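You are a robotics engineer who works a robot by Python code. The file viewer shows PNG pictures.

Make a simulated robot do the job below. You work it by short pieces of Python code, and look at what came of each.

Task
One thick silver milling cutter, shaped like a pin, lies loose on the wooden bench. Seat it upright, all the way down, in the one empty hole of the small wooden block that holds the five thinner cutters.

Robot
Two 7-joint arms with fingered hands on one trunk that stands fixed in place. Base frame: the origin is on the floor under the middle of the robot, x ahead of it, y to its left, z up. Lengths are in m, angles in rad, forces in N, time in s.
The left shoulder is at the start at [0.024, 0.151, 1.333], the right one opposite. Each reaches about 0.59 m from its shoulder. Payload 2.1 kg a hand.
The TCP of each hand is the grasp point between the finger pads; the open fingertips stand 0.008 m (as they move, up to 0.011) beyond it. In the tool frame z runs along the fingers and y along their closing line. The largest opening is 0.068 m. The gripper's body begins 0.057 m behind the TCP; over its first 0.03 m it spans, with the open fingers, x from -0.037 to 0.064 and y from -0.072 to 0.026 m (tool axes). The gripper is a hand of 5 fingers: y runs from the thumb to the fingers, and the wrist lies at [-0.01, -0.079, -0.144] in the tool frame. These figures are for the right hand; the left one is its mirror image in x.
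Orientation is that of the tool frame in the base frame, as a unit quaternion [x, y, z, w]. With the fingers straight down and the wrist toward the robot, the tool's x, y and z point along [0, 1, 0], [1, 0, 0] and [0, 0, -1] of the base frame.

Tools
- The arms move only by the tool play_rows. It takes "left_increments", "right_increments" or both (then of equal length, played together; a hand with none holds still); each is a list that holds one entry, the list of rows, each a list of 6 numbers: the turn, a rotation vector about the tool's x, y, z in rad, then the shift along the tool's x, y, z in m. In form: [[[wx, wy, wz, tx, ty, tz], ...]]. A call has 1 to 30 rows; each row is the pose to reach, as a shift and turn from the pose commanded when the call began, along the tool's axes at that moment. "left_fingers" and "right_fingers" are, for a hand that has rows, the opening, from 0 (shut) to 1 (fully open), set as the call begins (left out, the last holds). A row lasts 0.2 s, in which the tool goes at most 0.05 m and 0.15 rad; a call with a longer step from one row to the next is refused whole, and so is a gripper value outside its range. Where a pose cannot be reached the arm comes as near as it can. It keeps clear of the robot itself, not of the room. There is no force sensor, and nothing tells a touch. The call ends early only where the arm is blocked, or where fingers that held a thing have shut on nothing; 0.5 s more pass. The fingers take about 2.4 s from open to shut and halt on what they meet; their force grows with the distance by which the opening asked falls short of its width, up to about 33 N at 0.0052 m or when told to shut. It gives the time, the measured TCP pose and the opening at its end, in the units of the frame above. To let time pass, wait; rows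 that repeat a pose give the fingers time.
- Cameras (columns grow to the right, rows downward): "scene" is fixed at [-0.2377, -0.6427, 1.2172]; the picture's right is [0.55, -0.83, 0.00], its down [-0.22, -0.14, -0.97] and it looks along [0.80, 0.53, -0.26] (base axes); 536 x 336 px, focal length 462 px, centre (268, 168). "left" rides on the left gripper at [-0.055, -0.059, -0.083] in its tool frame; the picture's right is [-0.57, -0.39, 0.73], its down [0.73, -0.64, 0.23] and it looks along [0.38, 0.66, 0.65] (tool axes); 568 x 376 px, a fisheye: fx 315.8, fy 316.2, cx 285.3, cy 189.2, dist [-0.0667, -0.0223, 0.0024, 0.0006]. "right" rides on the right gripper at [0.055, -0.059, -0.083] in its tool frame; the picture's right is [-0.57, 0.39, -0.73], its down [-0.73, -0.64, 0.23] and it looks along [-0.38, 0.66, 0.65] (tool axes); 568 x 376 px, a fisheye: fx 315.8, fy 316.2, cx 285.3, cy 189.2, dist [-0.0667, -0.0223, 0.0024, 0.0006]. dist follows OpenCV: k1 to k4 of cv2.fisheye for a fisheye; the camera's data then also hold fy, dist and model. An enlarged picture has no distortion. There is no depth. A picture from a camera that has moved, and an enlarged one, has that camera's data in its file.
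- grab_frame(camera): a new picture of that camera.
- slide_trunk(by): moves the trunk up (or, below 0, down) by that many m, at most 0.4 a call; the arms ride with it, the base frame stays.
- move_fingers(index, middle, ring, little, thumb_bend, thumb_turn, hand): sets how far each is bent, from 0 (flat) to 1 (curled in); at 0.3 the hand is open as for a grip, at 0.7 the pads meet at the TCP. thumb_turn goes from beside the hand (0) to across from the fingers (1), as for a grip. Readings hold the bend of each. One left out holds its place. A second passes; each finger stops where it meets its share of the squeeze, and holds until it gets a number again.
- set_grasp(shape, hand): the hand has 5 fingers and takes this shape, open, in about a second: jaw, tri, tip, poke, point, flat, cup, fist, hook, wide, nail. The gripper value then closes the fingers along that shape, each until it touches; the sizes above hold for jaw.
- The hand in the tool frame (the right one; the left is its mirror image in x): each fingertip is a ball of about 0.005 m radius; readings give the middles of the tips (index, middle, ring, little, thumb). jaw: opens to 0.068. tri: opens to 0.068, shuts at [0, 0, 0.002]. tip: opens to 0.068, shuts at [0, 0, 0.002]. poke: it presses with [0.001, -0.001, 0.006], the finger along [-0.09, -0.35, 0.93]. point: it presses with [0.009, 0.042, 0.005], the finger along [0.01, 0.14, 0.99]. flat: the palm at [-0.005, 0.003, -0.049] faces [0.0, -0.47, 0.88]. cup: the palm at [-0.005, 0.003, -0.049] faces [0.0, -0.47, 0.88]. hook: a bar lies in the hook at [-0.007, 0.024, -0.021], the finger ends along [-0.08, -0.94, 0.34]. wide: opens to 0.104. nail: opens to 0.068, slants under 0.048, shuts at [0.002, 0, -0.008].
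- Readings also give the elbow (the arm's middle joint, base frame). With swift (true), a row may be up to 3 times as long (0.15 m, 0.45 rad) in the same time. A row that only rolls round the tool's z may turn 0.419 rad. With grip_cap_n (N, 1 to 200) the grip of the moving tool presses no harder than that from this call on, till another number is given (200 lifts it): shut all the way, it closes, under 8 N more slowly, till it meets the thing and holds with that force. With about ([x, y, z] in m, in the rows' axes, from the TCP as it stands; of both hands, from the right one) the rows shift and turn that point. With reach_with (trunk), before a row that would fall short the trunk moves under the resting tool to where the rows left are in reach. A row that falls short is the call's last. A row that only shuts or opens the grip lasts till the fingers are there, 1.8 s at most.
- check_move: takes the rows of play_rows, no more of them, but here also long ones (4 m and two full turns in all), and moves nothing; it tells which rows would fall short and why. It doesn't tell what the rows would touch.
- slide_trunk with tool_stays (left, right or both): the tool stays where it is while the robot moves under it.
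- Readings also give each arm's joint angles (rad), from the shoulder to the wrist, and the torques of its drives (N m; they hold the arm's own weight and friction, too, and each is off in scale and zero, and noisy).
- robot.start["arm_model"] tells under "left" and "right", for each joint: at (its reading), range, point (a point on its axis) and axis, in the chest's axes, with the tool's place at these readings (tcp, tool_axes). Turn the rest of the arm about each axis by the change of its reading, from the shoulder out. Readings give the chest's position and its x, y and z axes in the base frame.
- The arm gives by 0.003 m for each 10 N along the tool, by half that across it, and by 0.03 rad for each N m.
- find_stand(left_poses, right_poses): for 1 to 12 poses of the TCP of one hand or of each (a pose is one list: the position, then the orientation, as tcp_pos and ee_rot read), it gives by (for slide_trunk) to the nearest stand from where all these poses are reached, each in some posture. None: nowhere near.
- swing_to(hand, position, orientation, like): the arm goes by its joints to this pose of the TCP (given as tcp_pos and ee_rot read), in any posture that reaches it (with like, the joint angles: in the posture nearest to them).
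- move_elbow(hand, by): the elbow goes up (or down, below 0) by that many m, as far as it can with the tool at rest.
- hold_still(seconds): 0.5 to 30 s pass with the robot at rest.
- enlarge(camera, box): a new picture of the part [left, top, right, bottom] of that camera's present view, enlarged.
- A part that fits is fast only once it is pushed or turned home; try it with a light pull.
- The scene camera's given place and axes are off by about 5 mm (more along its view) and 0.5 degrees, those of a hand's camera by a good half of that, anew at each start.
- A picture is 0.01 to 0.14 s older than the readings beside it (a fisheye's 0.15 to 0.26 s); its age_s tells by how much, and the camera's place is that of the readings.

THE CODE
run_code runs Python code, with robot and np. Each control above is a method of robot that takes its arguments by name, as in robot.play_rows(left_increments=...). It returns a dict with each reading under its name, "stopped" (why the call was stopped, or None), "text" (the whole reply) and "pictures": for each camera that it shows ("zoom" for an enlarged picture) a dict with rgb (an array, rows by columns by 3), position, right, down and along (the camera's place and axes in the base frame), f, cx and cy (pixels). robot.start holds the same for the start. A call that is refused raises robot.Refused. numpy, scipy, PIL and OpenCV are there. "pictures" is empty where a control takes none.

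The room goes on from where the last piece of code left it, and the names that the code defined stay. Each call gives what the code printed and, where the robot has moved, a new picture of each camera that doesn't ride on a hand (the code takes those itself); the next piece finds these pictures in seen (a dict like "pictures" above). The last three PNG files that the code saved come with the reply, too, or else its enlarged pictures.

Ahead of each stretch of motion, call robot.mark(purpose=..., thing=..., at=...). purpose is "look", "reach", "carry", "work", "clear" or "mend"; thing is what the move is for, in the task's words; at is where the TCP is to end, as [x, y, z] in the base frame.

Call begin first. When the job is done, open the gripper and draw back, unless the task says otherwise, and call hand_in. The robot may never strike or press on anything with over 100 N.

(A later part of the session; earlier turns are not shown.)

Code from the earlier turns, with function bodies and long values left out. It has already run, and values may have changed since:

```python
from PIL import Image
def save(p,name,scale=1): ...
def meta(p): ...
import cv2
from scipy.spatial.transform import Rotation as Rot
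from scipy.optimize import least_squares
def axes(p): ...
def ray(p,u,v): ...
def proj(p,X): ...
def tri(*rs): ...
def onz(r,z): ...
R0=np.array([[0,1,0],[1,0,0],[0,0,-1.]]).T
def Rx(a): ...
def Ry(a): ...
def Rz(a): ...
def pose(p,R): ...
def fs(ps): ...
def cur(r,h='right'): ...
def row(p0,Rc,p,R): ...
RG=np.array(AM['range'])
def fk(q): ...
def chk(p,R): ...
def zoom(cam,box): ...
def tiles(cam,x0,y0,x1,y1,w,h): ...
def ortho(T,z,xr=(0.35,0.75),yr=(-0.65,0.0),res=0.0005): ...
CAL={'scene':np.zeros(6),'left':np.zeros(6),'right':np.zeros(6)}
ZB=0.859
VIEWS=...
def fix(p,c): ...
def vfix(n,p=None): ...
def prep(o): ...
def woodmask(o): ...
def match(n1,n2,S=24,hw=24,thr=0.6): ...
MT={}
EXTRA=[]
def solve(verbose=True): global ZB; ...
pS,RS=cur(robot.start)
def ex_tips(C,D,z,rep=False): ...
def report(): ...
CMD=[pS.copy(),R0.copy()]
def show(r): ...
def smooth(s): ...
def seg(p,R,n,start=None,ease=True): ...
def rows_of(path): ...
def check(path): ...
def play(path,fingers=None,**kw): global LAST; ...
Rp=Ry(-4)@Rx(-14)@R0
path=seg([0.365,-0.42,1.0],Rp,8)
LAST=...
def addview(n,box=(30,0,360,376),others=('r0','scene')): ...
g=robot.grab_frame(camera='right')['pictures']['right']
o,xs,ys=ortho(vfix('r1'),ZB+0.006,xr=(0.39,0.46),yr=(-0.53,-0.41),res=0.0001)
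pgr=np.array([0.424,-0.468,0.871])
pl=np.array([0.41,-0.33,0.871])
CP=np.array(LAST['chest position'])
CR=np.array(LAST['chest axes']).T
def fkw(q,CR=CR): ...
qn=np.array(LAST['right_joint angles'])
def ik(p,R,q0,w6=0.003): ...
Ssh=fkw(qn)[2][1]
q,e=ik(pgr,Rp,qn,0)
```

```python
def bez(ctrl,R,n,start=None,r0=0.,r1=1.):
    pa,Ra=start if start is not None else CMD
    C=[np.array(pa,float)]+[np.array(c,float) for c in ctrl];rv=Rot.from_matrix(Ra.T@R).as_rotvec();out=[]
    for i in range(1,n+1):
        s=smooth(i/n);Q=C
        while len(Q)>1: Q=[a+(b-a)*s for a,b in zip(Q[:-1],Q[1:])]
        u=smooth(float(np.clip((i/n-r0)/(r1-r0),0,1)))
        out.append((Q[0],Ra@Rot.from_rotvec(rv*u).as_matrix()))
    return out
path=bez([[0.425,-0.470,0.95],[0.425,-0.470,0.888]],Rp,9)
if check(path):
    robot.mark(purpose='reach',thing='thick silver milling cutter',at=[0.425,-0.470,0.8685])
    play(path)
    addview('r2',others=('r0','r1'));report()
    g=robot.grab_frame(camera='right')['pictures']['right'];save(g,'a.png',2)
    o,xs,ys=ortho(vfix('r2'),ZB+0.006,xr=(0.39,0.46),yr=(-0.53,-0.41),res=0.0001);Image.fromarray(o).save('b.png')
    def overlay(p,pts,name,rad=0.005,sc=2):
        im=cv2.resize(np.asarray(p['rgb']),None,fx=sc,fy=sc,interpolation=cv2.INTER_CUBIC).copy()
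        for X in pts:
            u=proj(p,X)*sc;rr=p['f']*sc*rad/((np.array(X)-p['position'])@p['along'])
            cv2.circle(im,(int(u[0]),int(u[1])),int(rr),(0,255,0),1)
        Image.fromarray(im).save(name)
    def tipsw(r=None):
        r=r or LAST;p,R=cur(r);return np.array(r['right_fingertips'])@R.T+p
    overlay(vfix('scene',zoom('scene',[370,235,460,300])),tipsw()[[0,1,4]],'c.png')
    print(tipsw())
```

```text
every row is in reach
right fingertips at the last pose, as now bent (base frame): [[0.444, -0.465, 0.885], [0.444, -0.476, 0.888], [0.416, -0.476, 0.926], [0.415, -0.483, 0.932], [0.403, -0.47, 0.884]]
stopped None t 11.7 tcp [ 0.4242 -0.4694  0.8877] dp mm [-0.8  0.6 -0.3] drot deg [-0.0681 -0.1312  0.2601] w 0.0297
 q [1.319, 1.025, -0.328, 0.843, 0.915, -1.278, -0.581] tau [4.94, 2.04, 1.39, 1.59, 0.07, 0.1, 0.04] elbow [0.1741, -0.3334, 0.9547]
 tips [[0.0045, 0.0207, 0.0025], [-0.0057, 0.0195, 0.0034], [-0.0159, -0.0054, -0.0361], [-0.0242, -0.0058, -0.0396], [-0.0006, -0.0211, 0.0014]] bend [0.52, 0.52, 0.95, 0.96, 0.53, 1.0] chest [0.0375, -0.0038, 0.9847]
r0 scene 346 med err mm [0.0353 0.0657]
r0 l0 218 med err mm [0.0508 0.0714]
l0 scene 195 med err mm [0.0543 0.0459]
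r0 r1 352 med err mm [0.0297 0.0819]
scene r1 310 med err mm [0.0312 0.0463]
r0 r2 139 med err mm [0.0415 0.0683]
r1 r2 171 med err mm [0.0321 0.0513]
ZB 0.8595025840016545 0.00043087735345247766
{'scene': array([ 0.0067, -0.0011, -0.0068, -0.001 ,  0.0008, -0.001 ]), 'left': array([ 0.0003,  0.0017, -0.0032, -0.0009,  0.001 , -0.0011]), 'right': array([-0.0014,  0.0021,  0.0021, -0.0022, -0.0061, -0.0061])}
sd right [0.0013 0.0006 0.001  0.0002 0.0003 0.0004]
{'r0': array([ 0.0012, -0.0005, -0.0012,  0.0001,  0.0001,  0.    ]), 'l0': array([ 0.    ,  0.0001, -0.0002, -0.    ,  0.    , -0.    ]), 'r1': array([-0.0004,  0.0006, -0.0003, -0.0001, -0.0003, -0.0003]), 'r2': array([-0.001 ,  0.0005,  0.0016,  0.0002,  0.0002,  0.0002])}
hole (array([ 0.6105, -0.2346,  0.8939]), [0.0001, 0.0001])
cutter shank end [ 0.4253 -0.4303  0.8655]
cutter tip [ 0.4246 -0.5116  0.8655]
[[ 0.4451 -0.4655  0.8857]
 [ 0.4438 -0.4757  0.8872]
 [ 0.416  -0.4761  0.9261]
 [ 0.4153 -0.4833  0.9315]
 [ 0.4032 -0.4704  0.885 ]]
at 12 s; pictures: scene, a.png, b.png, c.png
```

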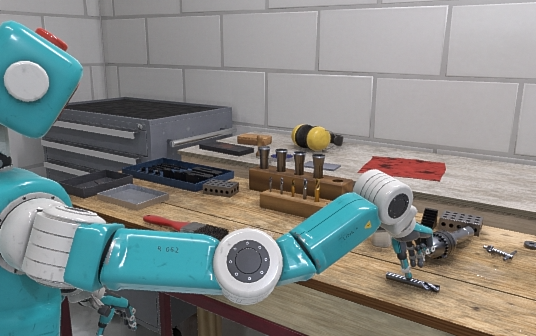

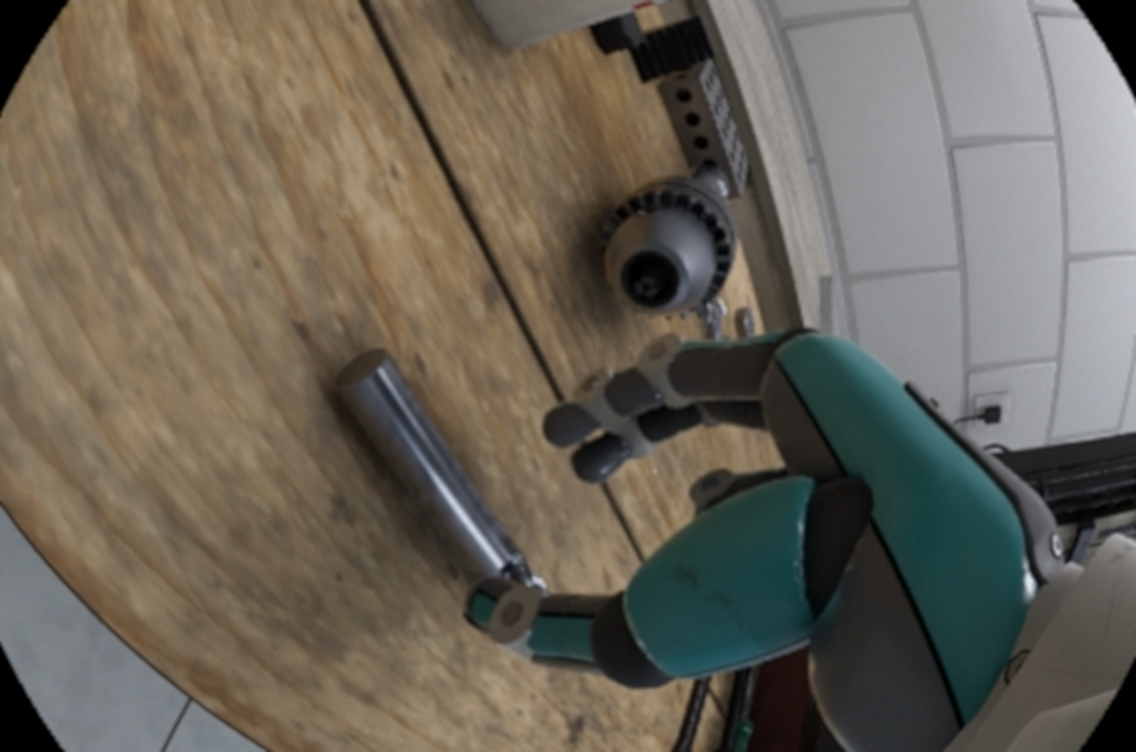

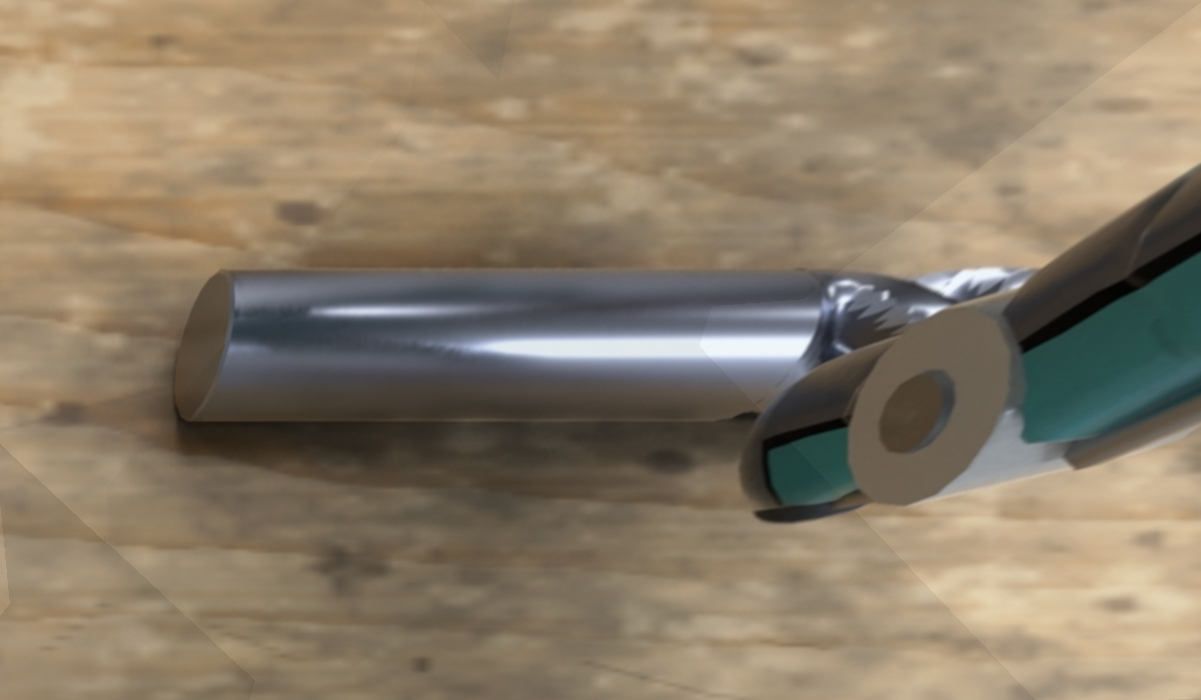

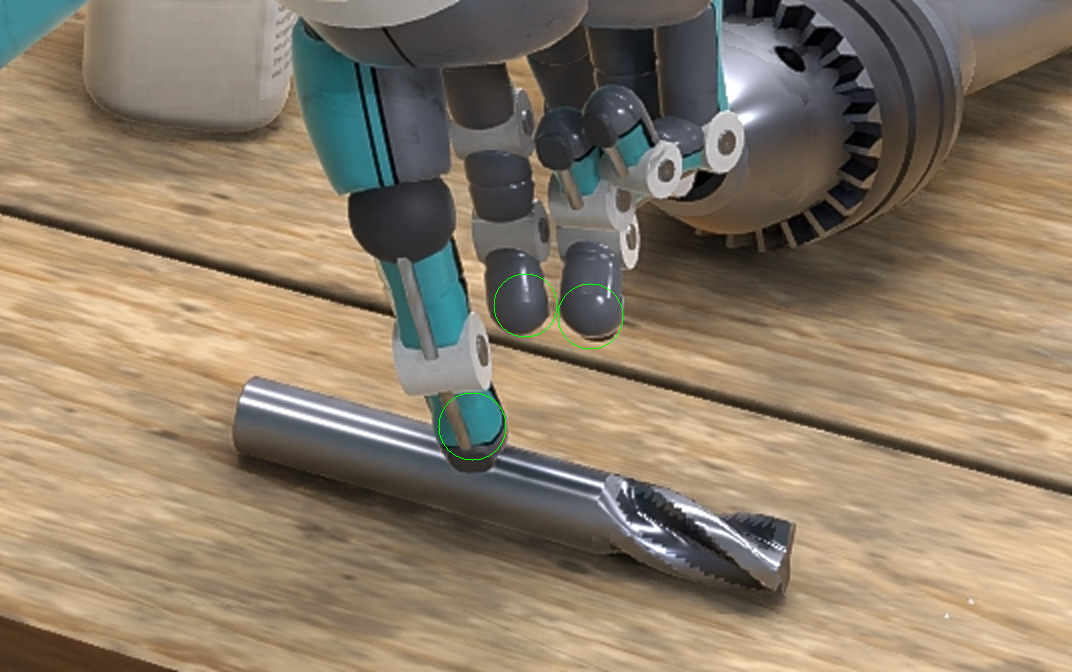

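```python
robot.mark(purpose='reach',thing='thick silver milling cutter',at=[0.4258,-0.470,0.869])
play(seg([0.4258,-0.470,0.869],Rp,4))
play([(CMD[0],CMD[1])],fingers=0,grip_cap_n=10)
def look(sbox,rbox=(170,160,340,330)):
    global ZS,ZR
    ZS=vfix('scene',zoom('scene',sbox));ZR=fix(zoom('right',rbox),CAL['right'])
    save(ZS,'a.png',2);save(ZR,'b.png',2)
look([370,240,460,305]);print(tipsw())
```

```text
stopped None t 12.8 tcp [ 0.4255 -0.4698  0.8704] dp mm [-0.3  0.2  1.4] drot deg [-0.0681 -0.1312  0.2601] w 0.0297
 q [1.244, 1.025, -0.311, 0.848, 0.935, -1.225, -0.579] tau [4.27, 2.05, 1.42, 1.7, 0.07, 0.24, 0.03] elbow [0.1734, -0.3331, 0.9481]
 tips [[0.0045, 0.0207, 0.0025], [-0.0057, 0.0195, 0.0034], [-0.0159, -0.0054, -0.0361], [-0.0242, -0.0058, -0.0396], [-0.0006, -0.0211, 0.0014]] bend [0.52, 0.52, 0.95, 0.96, 0.53, 1.0] chest [0.0375, -0.0038, 0.9847]
stopped None t 15.1 tcp [ 0.4253 -0.4695  0.8701] dp mm [-0.5  0.5  1.1] drot deg [-0.0752 -0.144   0.1795] w 0.0038
 q [1.241, 1.023, -0.309, 0.848, 0.935, -1.223, -0.579] tau [4.36, 1.28, 0.68, 1.2, 0.06, 0.1, 0.0] elbow [0.1727, -0.3318, 0.9491]
 tips [[0.0085, 0.007, 0.0026], [-0.0061, 0.0069, 0.0018], [-0.0157, -0.0048, -0.0408], [-0.0238, -0.0047, -0.0453], [-0.0004, -0.0091, 0.0018]] bend [0.65, 0.68, 1.0, 1.0, 0.68, 1.0] chest [0.037, -0.0035, 0.9847]
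[[ 0.4326 -0.4619  0.866 ]
 [ 0.4322 -0.4758  0.8703]
 [ 0.4174 -0.4748  0.913 ]
 [ 0.4171 -0.4816  0.9194]
 [ 0.4163 -0.4704  0.8678]]
at 15 s; pictures: scene, a.png, b.png
```

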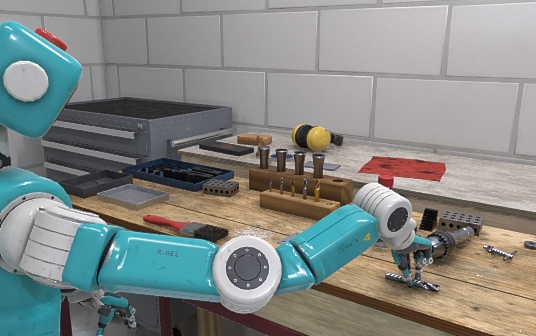

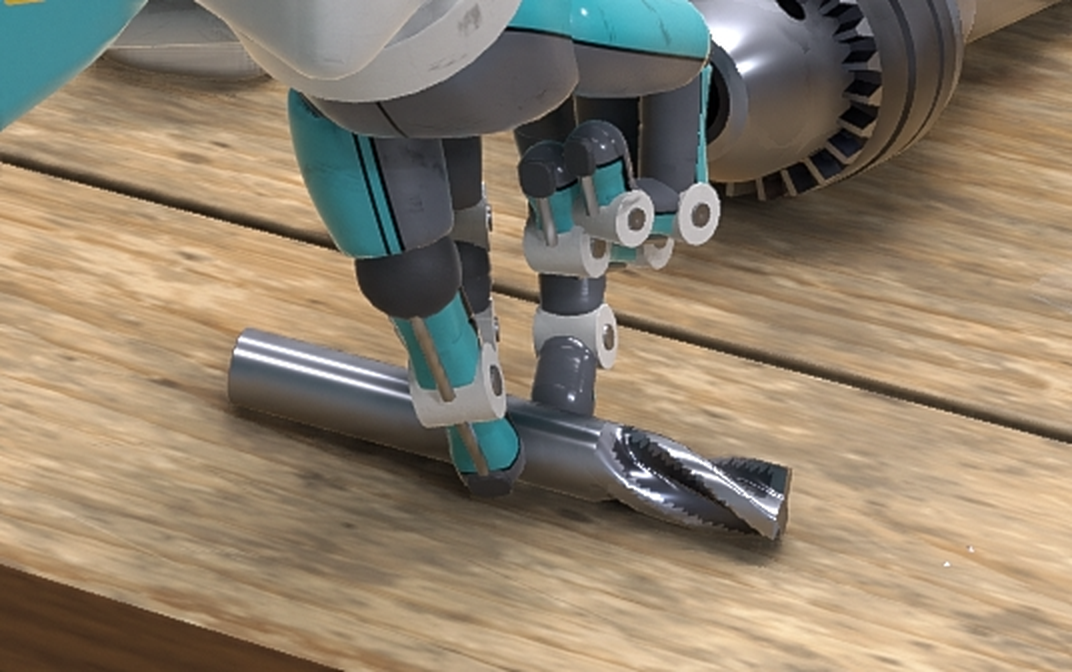

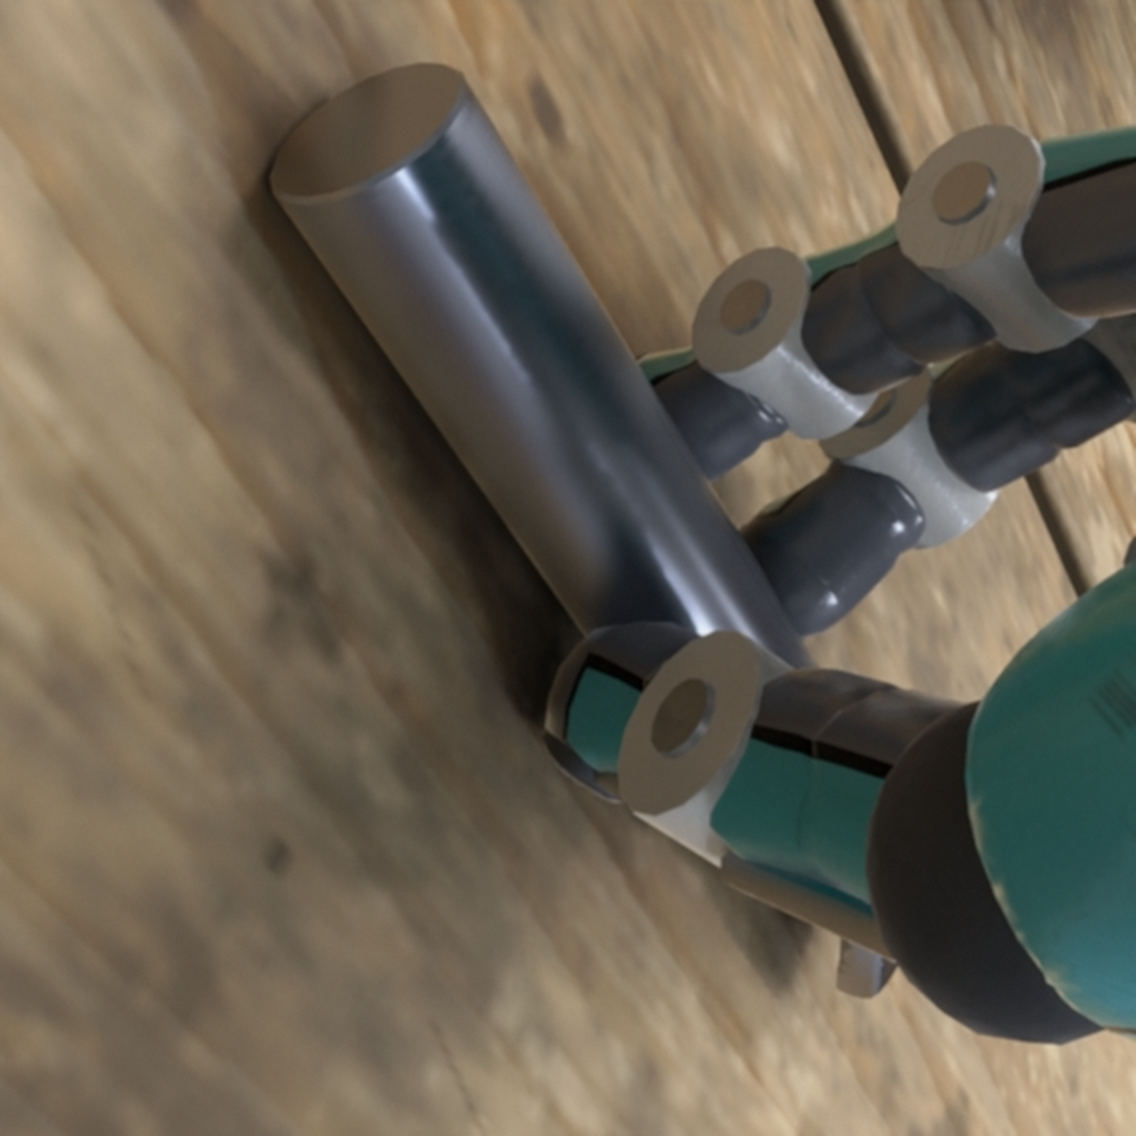

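```python
ZS0,ZR0=ZS,ZR;GR1=LAST
robot.mark(purpose='carry',thing='thick silver milling cutter',at=[0.412,-0.315,0.8695])
play(seg(CMD[0]+[0,0,0.016],Rp,4))
look([370,240,460,305]);print(tipsw())
```

```text
stopped stopped in row 4 (right hand): the held thing left the tool; the commanded pose is now the measured one t 16.7 tcp [ 0.4254 -0.4693  0.8848] dp mm [-0.4  0.7 -0.2] drot deg [-0.0681 -0.1312  0.2601] w 0.0
 q [1.307, 1.021, -0.323, 0.838, 0.915, -1.265, -0.583] tau [4.59, 1.96, 1.23, 1.82, 0.06, 0.21, 0.02] elbow [0.1729, -0.3323, 0.9532]
 tips [[0.0063, 0.0019, 0.0032], [-0.0062, 0.0008, 0.0022], [-0.0155, -0.0042, -0.0367], [-0.0242, -0.0064, -0.0414], [-0.0001, -0.0019, 0.0024]] bend [0.7, 0.71, 0.95, 0.96, 0.7, 1.0] chest [0.0375, -0.0038, 0.9847]
clock: 16.7
left_tcp_pos: [0.2028, -0.0288, 0.7259]
left_ee_rot: [0.706, 0.707, -0.031, -0.033]
left_width: 0.0678
left_shape: jaw
left_bend: [0.3, 0.3, 0.3, 0.3, 0.3, 0.97]
left_fingertips: [[-0.0038, 0.0371, 0.0017], [0.0069, 0.0394, 0.0029], [0.0187, 0.0398, -0.0003], [0.0287, 0.0364, -0.0133], [-0.0008, -0.0395, 0.0011]]
left_joint angles: [0.197, 0.054, -1.159, 2.328, -0.496, -2.007, 0.888]
left_joint torques: [1.35, -1.6, 0.14, 1.75, -0.14, 0.16, 0.02]
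left_elbow: [0.0721, 0.1394, 0.763]
right_tcp_pos: [0.4254, -0.4693, 0.8848]
right_ee_rot: [0.703, 0.7, -0.061, 0.112]
right_width: 0.0
right_shape: tri
right_bend: [0.7, 0.71, 0.95, 0.96, 0.7, 1.0]
right_fingertips: [[0.0063, 0.0019, 0.0032], [-0.0062, 0.0008, 0.0022], [-0.0155, -0.0042, -0.0367], [-0.0242, -0.0064, -0.0414], [-0.0001, -0.0019, 0.0024]]
right_joint angles: [1.307, 1.021, -0.323, 0.838, 0.915, -1.265, -0.583]
right_joint torques: [4.59, 1.96, 1.23, 1.82, 0.06, 0.21, 0.02]
right_elbow: [0.1729, -0.3323, 0.9532]
right joints allow a turn about the tool's z of: [1.745, -0.175]
trunk travel left (down, up): [-0.223, 0.68]
chest position: [0.0375, -0.0038, 0.9847]
chest axes: [[0.9878, 0.0004, -0.156], [0.0, 1.0, 0.0023], [0.156, -0.0023, 0.9878]]
stopped in row 4 (right hand): the held thing left the tool; the commanded pose is now the measured one
[[ 0.4276 -0.464   0.8803]
 [ 0.4263 -0.4758  0.8842]
 [ 0.4184 -0.4754  0.9238]
 [ 0.4158 -0.4828  0.9303]
 [ 0.4237 -0.47    0.8824]]
at 17 s; pictures: scene, a.png, b.png
```

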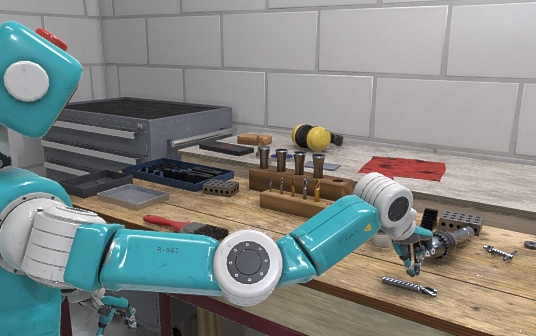

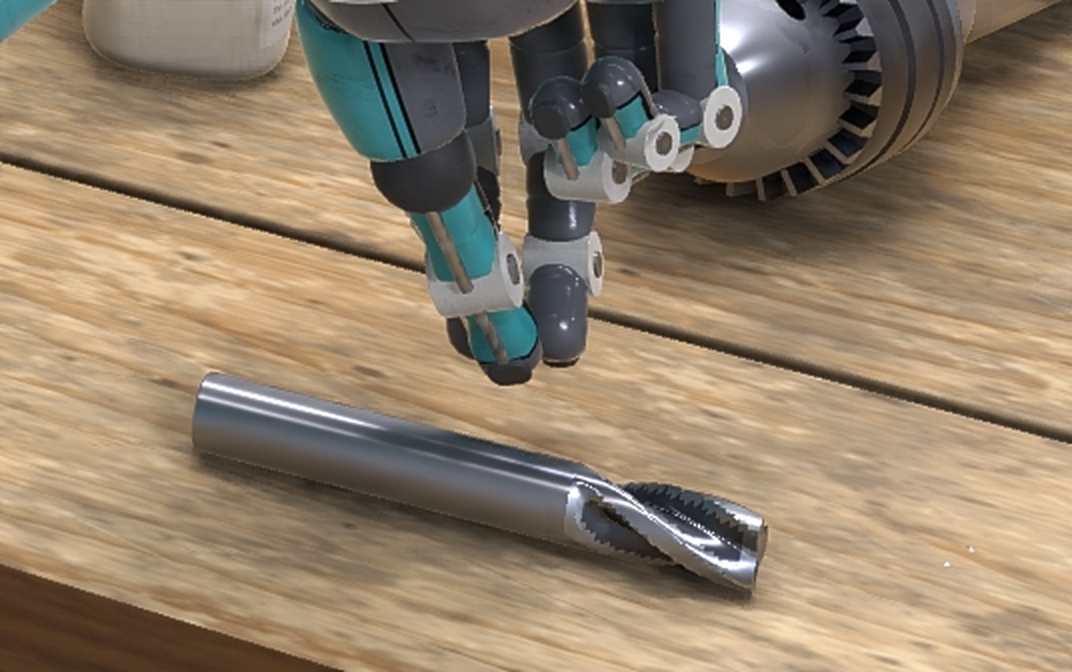

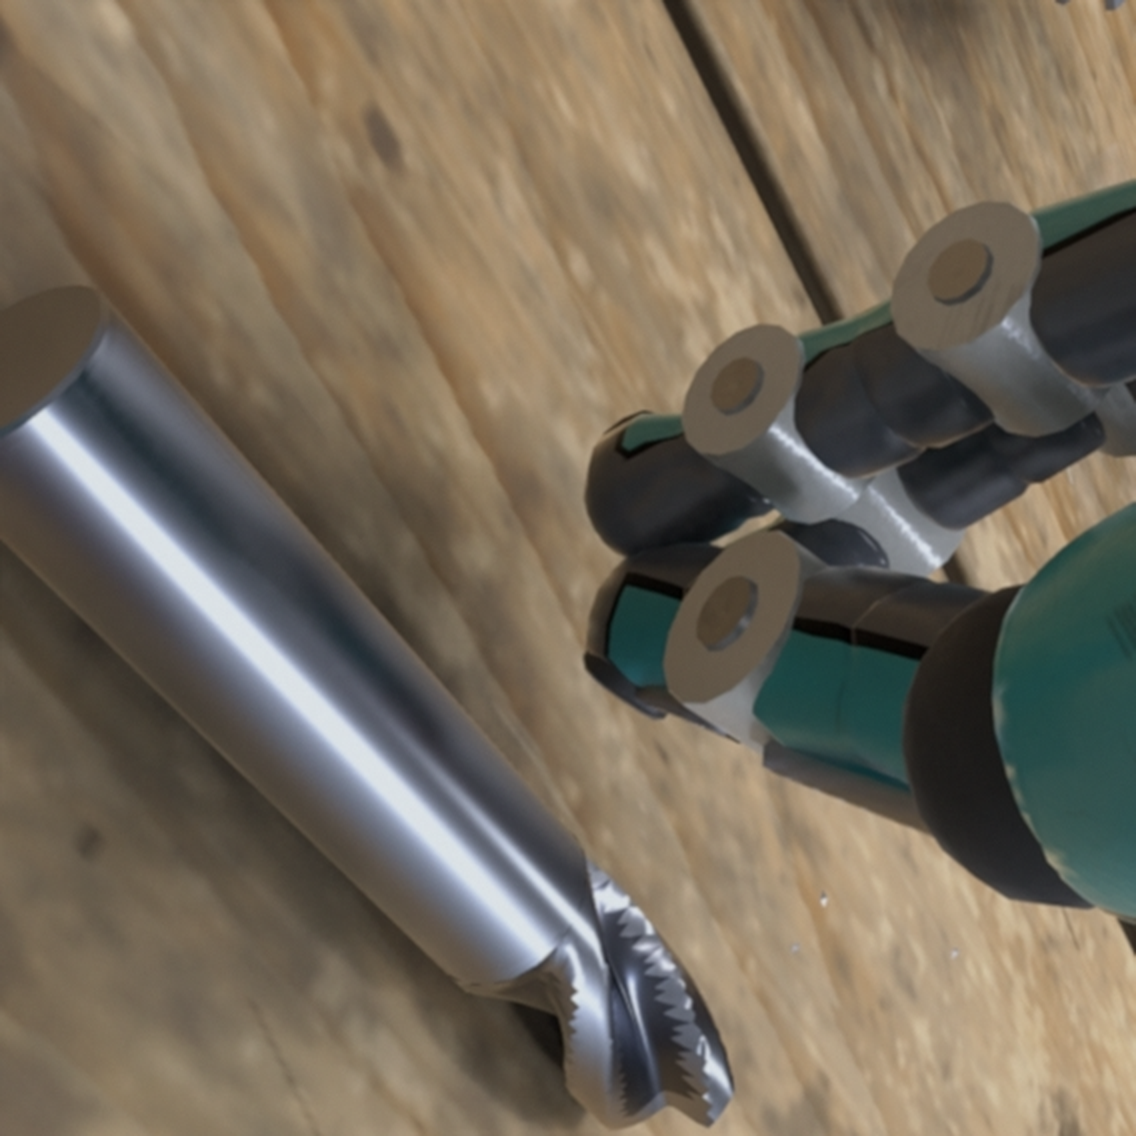

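```python
CMD[0],CMD[1]=cur(LAST)
def onx(r,x):
    o,d=r;return o+d*(x-o[0])/d[0]
print('thumb nail bottom in grasp',tri(ray(ZS0,490/2,495/2),ray(ZR0,575/2,785/2)))
print('thumb nail bottom now',tri(ray(ZS,510/2,383/2),ray(ZR,612/2,697/2)))
addview('r3',others=('r1','r2'))
def grid(o,xs,ys,step=0.01):
    o=o.copy()
    for x in np.arange(np.ceil(xs[-1]/step)*step,xs[0],step):
        i=int(round((xs[0]-x)/(xs[0]-xs[1])));cv2.line(o,(0,i),(25,i),(0,255,0),1);cv2.putText(o,'%.3f'%x,(28,i+4),0,0.45,(0,255,0))
    for y in np.arange(np.ceil(ys[-1]/step)*step,ys[0],step):
        j=int(round((ys[0]-y)/(ys[0]-ys[1])));cv2.line(o,(j,0),(j,25),(0,255,0),1);cv2.putText(o,'%.3f'%y,(j-25,40),0,0.45,(0,255,0))
    return o
o,xs,ys=ortho(vfix('r3'),ZB+0.006,xr=(0.38,0.45),yr=(-0.53,-0.41),res=0.0001);Image.fromarray(grid(o,xs,ys)).save('a.png')
o,xs,ys=ortho([ZS],ZB+0.006,xr=(0.38,0.45),yr=(-0.53,-0.41),res=0.0001);Image.fromarray(grid(o,xs,ys)).save('b.png')
overlay(ZR0,tipsw(GR1)[[0,1,4]],'c.png')
```

```text
thumb nail bottom in grasp (array([ 0.4125, -0.4723,  0.8621]), [0.0003, 0.0003])
thumb nail bottom now (array([ 0.419 , -0.472 ,  0.8775]), [0.0004, 0.0004])
r0 scene 346 med err mm [0.0348 0.0656]
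r0 l0 218 med err mm [0.0508 0.0723]
l0 scene 195 med err mm [0.0549 0.0457]
r0 r1 352 med err mm [0.0292 0.0811]
scene r1 310 med err mm [0.0301 0.0465]
r0 r2 139 med err mm [0.0373 0.0727]
r1 r2 171 med err mm [0.0297 0.0488]
r1 r3 155 med err mm [0.0316 0.0532]
r2 r3 178 med err mm [0.0166 0.0326]
ZB 0.8604896006932508 0.00038698473887499596
{'scene': array([ 0.0067, -0.0019, -0.0071, -0.0004,  0.0005,  0.0011]), 'left': array([-0.0002,  0.0015, -0.0038, -0.0004,  0.0001, -0.0011]), 'right': array([-0.001 ,  0.0022,  0.0016, -0.0022, -0.006 , -0.0059])}
sd right [0.0012 0.0006 0.0009 0.0002 0.0003 0.0004]
{'r0': array([ 0.0015, -0.0007, -0.0013,  0.0002,  0.0001,  0.0002]), 'l0': array([-0.    ,  0.0001, -0.0003, -0.    ,  0.    , -0.    ]), 'r1': array([-0.    ,  0.0004, -0.0002,  0.0001, -0.0005, -0.0006]), 'r2': array([-0.0006,  0.0004,  0.0016,  0.0007, -0.0002, -0.0006]), 'r3': array([-0.0011,  0.0003,  0.    , -0.0008,  0.0005,  0.0009])}
at 17 s; pictures: a.png, b.png, c.png
```

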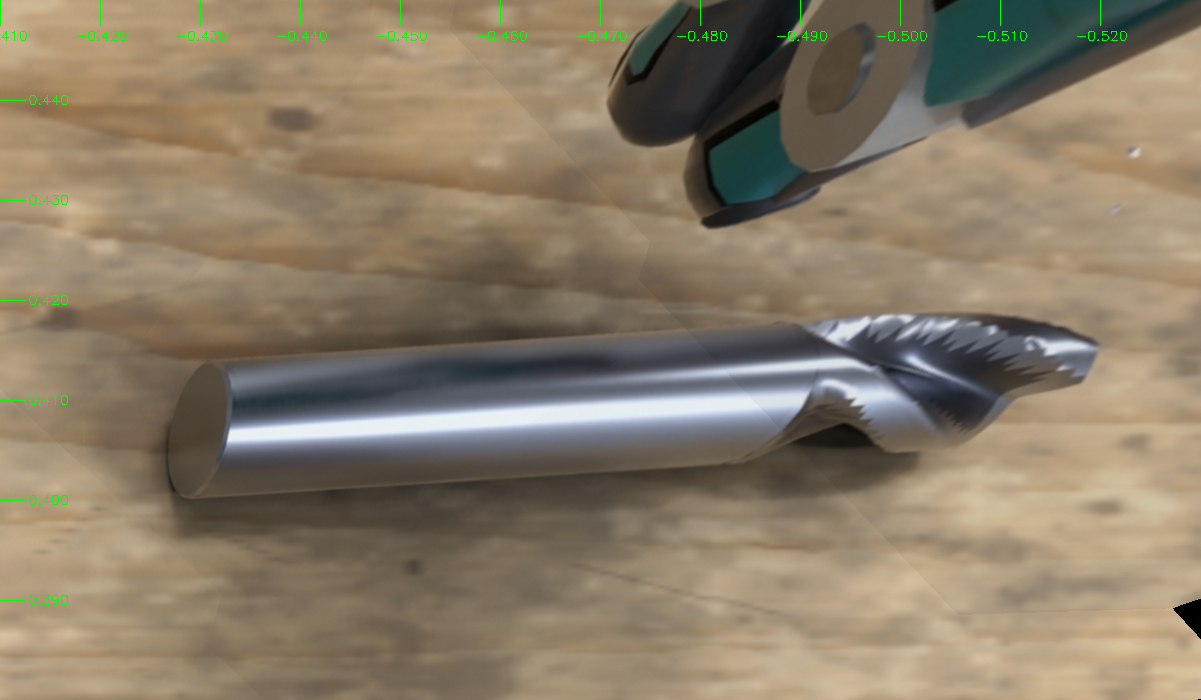

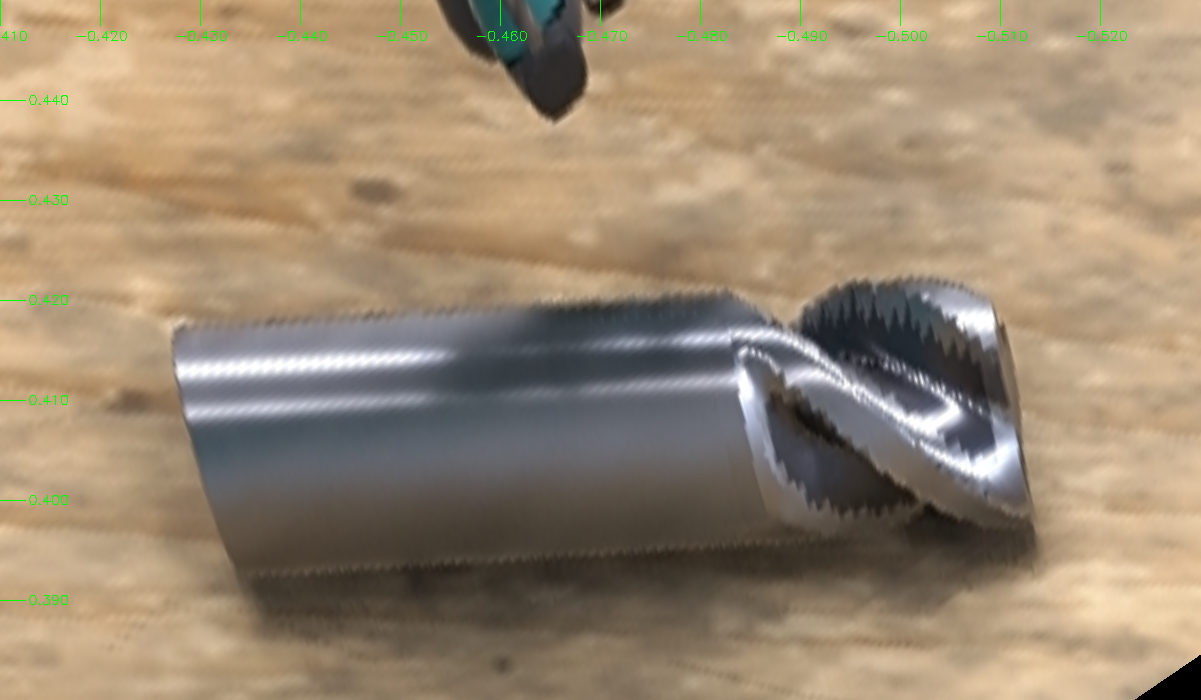

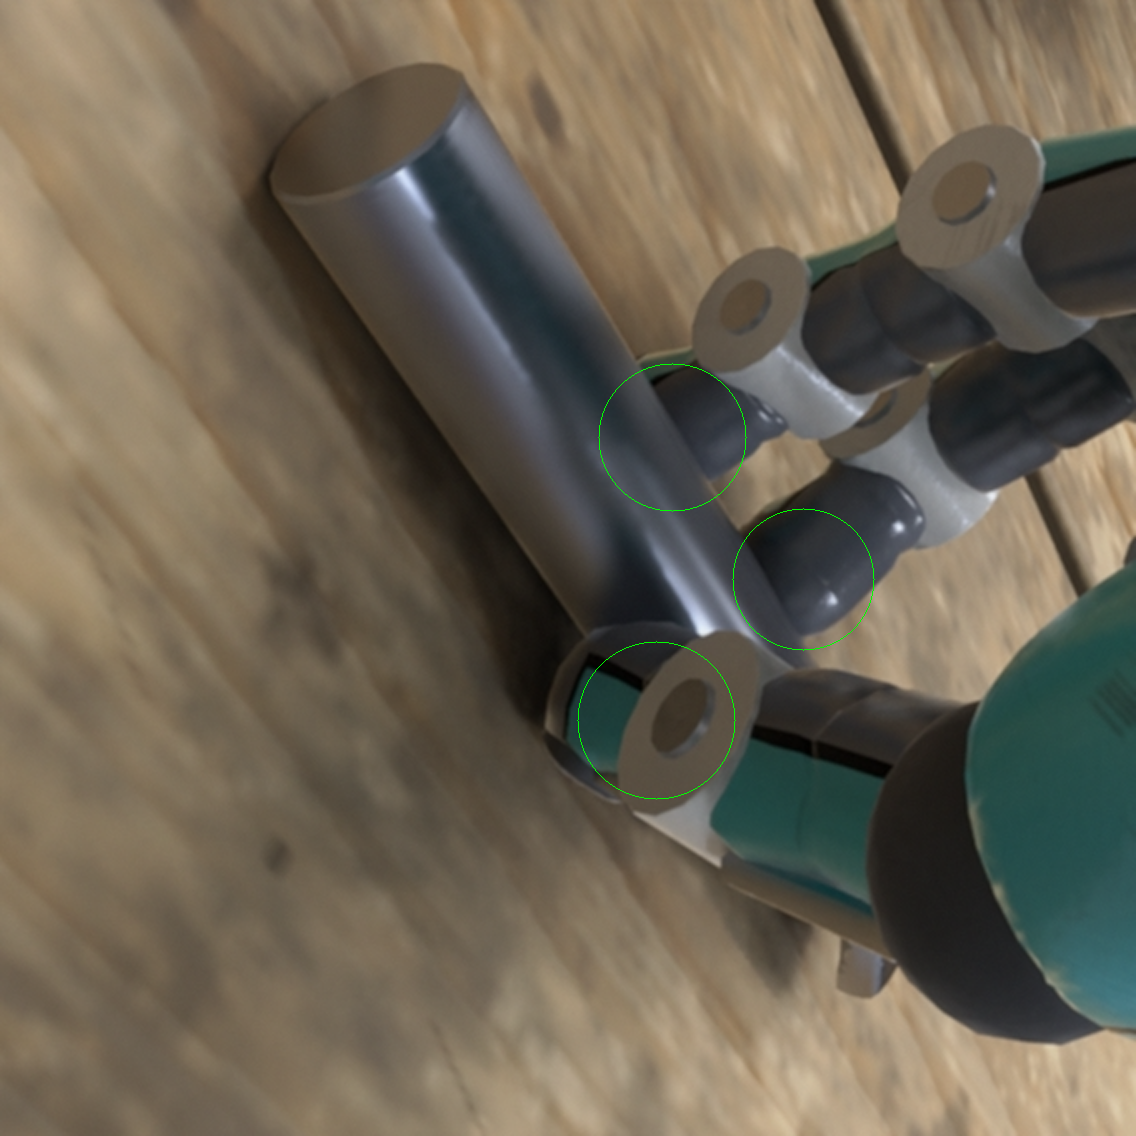

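```python
import inspect
PRI=np.array([.002]*3+[.0007]*3)
def solve(verbose=True):
    global ZB
    cams=list(CAL);vs=[n for n in VIEWS if n!='scene']
    def unpack(x):
        C={c:x[6*i:6*i+6] for i,c in enumerate(cams)};D={n:x[18+6*i:24+6*i] for i,n in enumerate(vs)};D['scene']=np.zeros(6)
        return C,D,x[-1]
    def res(x,rep=False):
        C,D,z=unpack(x);r=[]
        PP={n:fix(VIEWS[n]['T'][0],C[VIEWS[n]['cam']]+D[n]) for n in VIEWS}
        for (n1,n2),m in MT.items():
            if len(m)==0: continue
            Xs=[]
            for n,dd in((n1,m[:,:3]),(n2,m[:,3:])):
                d=dd@axes(PP[n]).T;o=PP[n]['position'];Xs.append(o+d*((z-o[2])/d[:,2])[:,None])
            e=(Xs[0]-Xs[1])[:,:2]
            sc=0.345/(PP['r0']['position'][2]-z)
            if rep and n2==vs[-1]: print(n1,n2,len(m),'med err mm',np.median(np.abs(e),0)*1000)
            e=e.ravel()*sc/0.0003
            r.append(np.sign(e)*np.sqrt(np.log1p(e*e)))
        for c in cams: r.append(C[c]/(np.array([.006,.006,.006,.004,.004,.006])))
        for n in vs: r.append(D[n]/PRI)
        for f in EXTRA: r.append(f(C,D,z))
        return np.concatenate(r)
    x0=np.concatenate([CAL[c] for c in cams]+[VIEWS[n]['d'] for n in vs]+[[ZB]])
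    s=least_squares(res,x0,x_scale=0.001)
    C,D,ZB=unpack(s.x);CAL.update(C)
    for n in vs: VIEWS[n]['d']=D[n]
    if verbose:
        res(s.x,True);sd=np.sqrt(np.diag(np.linalg.inv(s.jac.T@s.jac)))
        print('ZB',round(ZB,4),round(sd[-1],4),CAL['right'])
        for n in vs[-3:]: M=axes(VIEWS[n]['T'][0]);print(' ',n,'true-read rot mrad',M@D[n][:3]*1000,'pos mm',M@D[n][3:]*1000)
solve()
for n in ('r2','r3'): print([t['position'] for t in VIEWS[n]['T']][::3])
zs=vfix('scene',zoom('scene',[370,240,460,305]))
o,xs,ys=ortho(vfix('r3'),ZB+0.006,xr=(0.38,0.45),yr=(-0.53,-0.41),res=0.0001);Image.fromarray(grid(o,xs,ys)).save('a.png')
o,xs,ys=ortho([zs],ZB+0.006,xr=(0.38,0.45),yr=(-0.53,-0.41),res=0.0001);Image.fromarray(grid(o,xs,ys)).save('b.png')
for a in (0,-4,-8,-12):
    R=Rz(3.6)@Rx(a)@R0;q,e=ik(np.array([0.409,-0.472,0.858]),R,np.array(LAST['right_joint angles']),0);print(a,q,e,np.linalg.norm(fkw(q)[2][5]-Ssh))
    check([(np.array([0.409,-0.472,0.858]),R)])
```

```text
r1 r3 155 med err mm [0.029  0.0492]
r2 r3 178 med err mm [0.0166 0.0292]
ZB 0.8603 0.0007 [-0.0017  0.0022  0.0021 -0.0023 -0.0062 -0.0058]
  r1 true-read rot mrad [-0.5491 -0.2008  0.027 ] pos mm [-0.0634  0.6952  0.5773]
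  r2 true-read rot mrad [ 0.6078 -0.9493 -1.392 ] pos mm [-0.0901  0.1134  0.924 ]
  r3 true-read rot mrad [-0.6306  0.0862 -1.0351] pos mm [ 0.0519 -0.6402 -1.1045]
[array([ 0.3595, -0.3963,  0.9509]), array([ 0.3595, -0.3963,  0.9509]), array([ 0.3595, -0.3963,  0.9509]), array([ 0.3595, -0.3963,  0.9509])]
[array([ 0.3602, -0.3954,  0.9481]), array([ 0.3602, -0.3954,  0.9481]), array([ 0.3602, -0.3954,  0.9481]), array([ 0.3602, -0.3954,  0.9481])]
0 [ 1.6182  0.9184 -0.2739  0.241   0.8676 -1.298  -0.9231] 0.009022504638969342 0.42310283375018065
right hand would fall short: row 1 (row 1: the arm is stretched; short by 0.01 m and 0.087 rad; no clear posture reaches the last pose from here; it does with the tool turned by [-0.349, -0.384, 0.0] rad about the base axes; with reach_with the robot looks for a place from which the rows are in reach)
right fingertips at the last pose, as now bent (base frame): [[0.41, -0.466, 0.855], [0.411, -0.478, 0.856], [0.404, -0.488, 0.895], [0.404, -0.496, 0.899], [0.406, -0.472, 0.856]]
-4 [ 1.6286  0.913  -0.3511  0.2412  0.8954 -1.2629 -0.9352] 0.0027357672206700903 0.4231023476833435
every row is in reach
right fingertips at the last pose, as now bent (base frame): [[0.41, -0.466, 0.854], [0.411, -0.478, 0.856], [0.404, -0.486, 0.896], [0.404, -0.493, 0.9], [0.406, -0.472, 0.856]]
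-8 [ 1.4236  0.9714 -0.3279  0.5342  0.9514 -1.2926 -0.808 ] 1.8844004405991056e-06 0.4185643832858942
every row is in reach
right fingertips at the last pose, as now bent (base frame): [[0.41, -0.466, 0.854], [0.411, -0.478, 0.857], [0.404, -0.483, 0.897], [0.404, -0.49, 0.902], [0.406, -0.472, 0.856]]
-12 [ 1.2856  1.0161 -0.3155  0.7279  0.9701 -1.2783 -0.7184] 3.5967027055604e-07 0.4106308556407409
every row is in reach
right fingertips at the last pose, as now bent (base frame): [[0.41, -0.467, 0.854], [0.411, -0.478, 0.857], [0.404, -0.48, 0.897], [0.403, -0.487, 0.903], [0.406, -0.472, 0.856]]
at 17 s; pictures: scene, a.png, b.png
```

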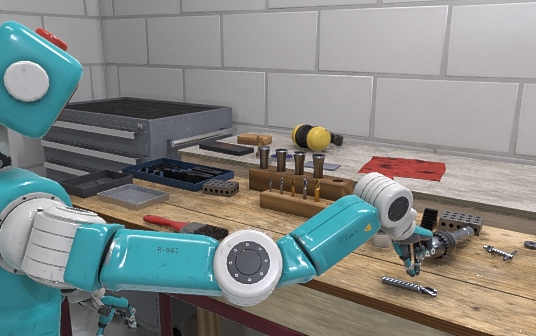

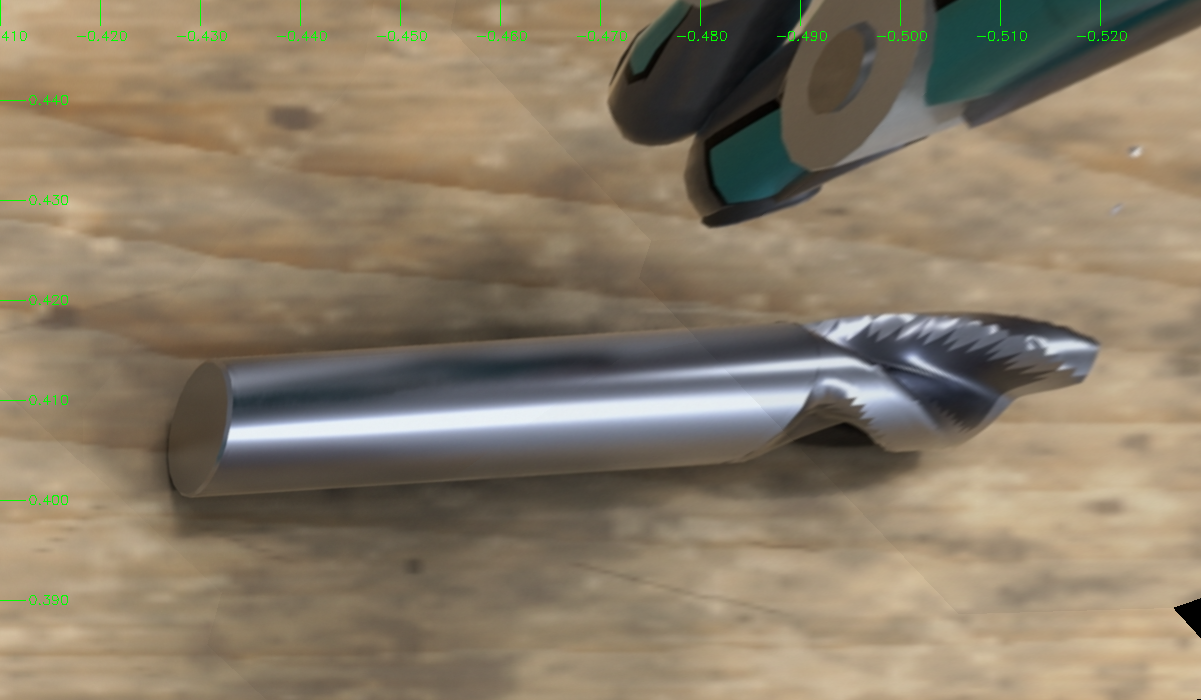

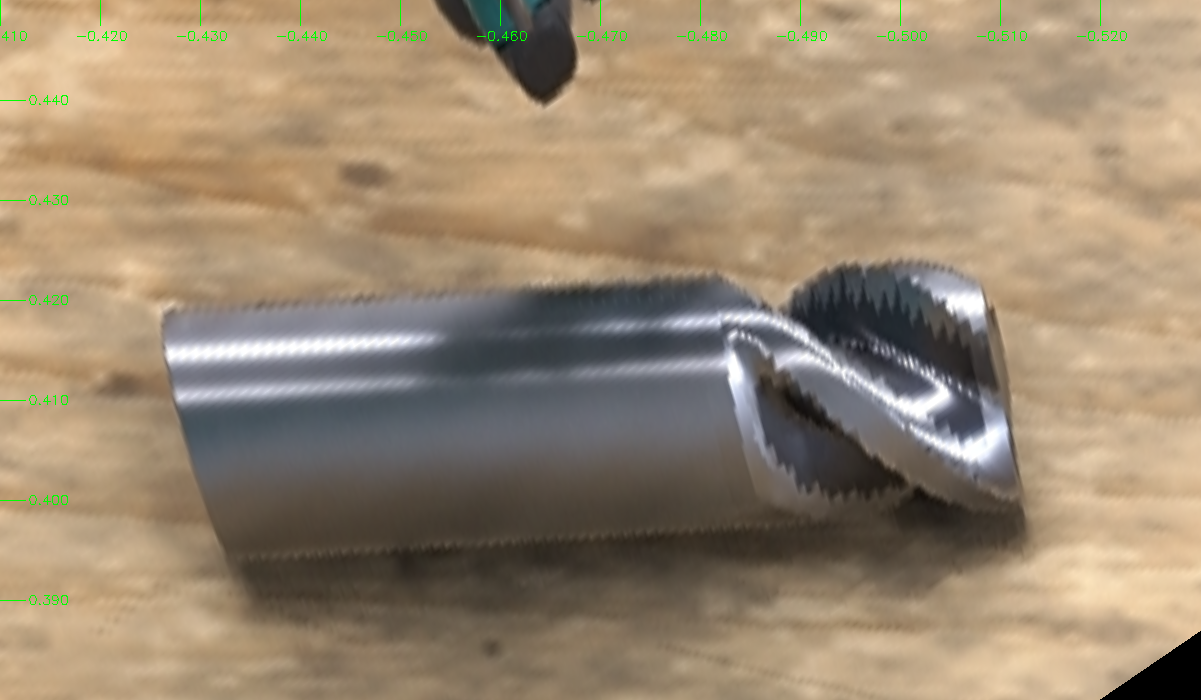

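```python
robot.mark(purpose='mend',thing='thick silver milling cutter',at=[0.4097,-0.473,0.858])
r=robot.set_grasp(shape='nail',hand='right');LAST=r;show(r)
Rp=Rz(3.6)@Rx(-10)@R0
play(seg([0.4097,-0.473,0.879],Rp,4),fingers=0.37)
look([370,240,460,305]);print(tipsw())
```

```text
stopped None t 17.6 tcp [ 0.4254 -0.4694  0.8848] dp mm [ 0.  -0.1  0. ] drot deg [0. 0. 0.] w 0.0679
 q [1.307, 1.021, -0.323, 0.838, 0.915, -1.265, -0.583] tau [4.64, 1.95, 1.28, 1.75, 0.06, 0.19, 0.02] elbow [0.1723, -0.3349, 0.9559]
 tips [[0.0011, 0.0369, 0.0007], [-0.0061, -0.0034, -0.0295], [-0.0155, -0.0042, -0.0367], [-0.0242, -0.0064, -0.0414], [-0.0005, -0.0367, 0.001]] bend [0.33, 0.92, 0.96, 0.97, 0.38, 1.0] chest [0.0375, -0.0038, 0.9847]
stopped None t 18.9 tcp [ 0.4099 -0.4729  0.8787] dp mm [ 0.2  0.1 -0.3] drot deg [-0.1487  0.0639 -0.0266] w 0.0257
 q [1.426, 1.005, -0.342, 0.654, 0.937, -1.353, -0.745] tau [5.05, 1.33, 1.0, 1.33, 0.09, 0.19, -0.01] elbow [0.178, -0.3302, 0.9657]
 tips [[0.0004, 0.0165, -0.0077], [-0.0066, -0.0028, -0.031], [-0.0155, -0.0042, -0.0367], [-0.0242, -0.0064, -0.0414], [0.0003, -0.0197, -0.0075]] bend [0.64, 0.93, 0.96, 0.96, 0.38, 1.0] chest [0.0376, -0.0038, 0.9847]
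[[ 0.4263 -0.4701  0.8862]
 [ 0.4072 -0.4741  0.9104]
 [ 0.4063 -0.4819  0.9176]
 [ 0.4046 -0.4898  0.9237]
 [ 0.3901 -0.4725  0.8861]]
at 19 s; pictures: scene, a.png, b.png
```

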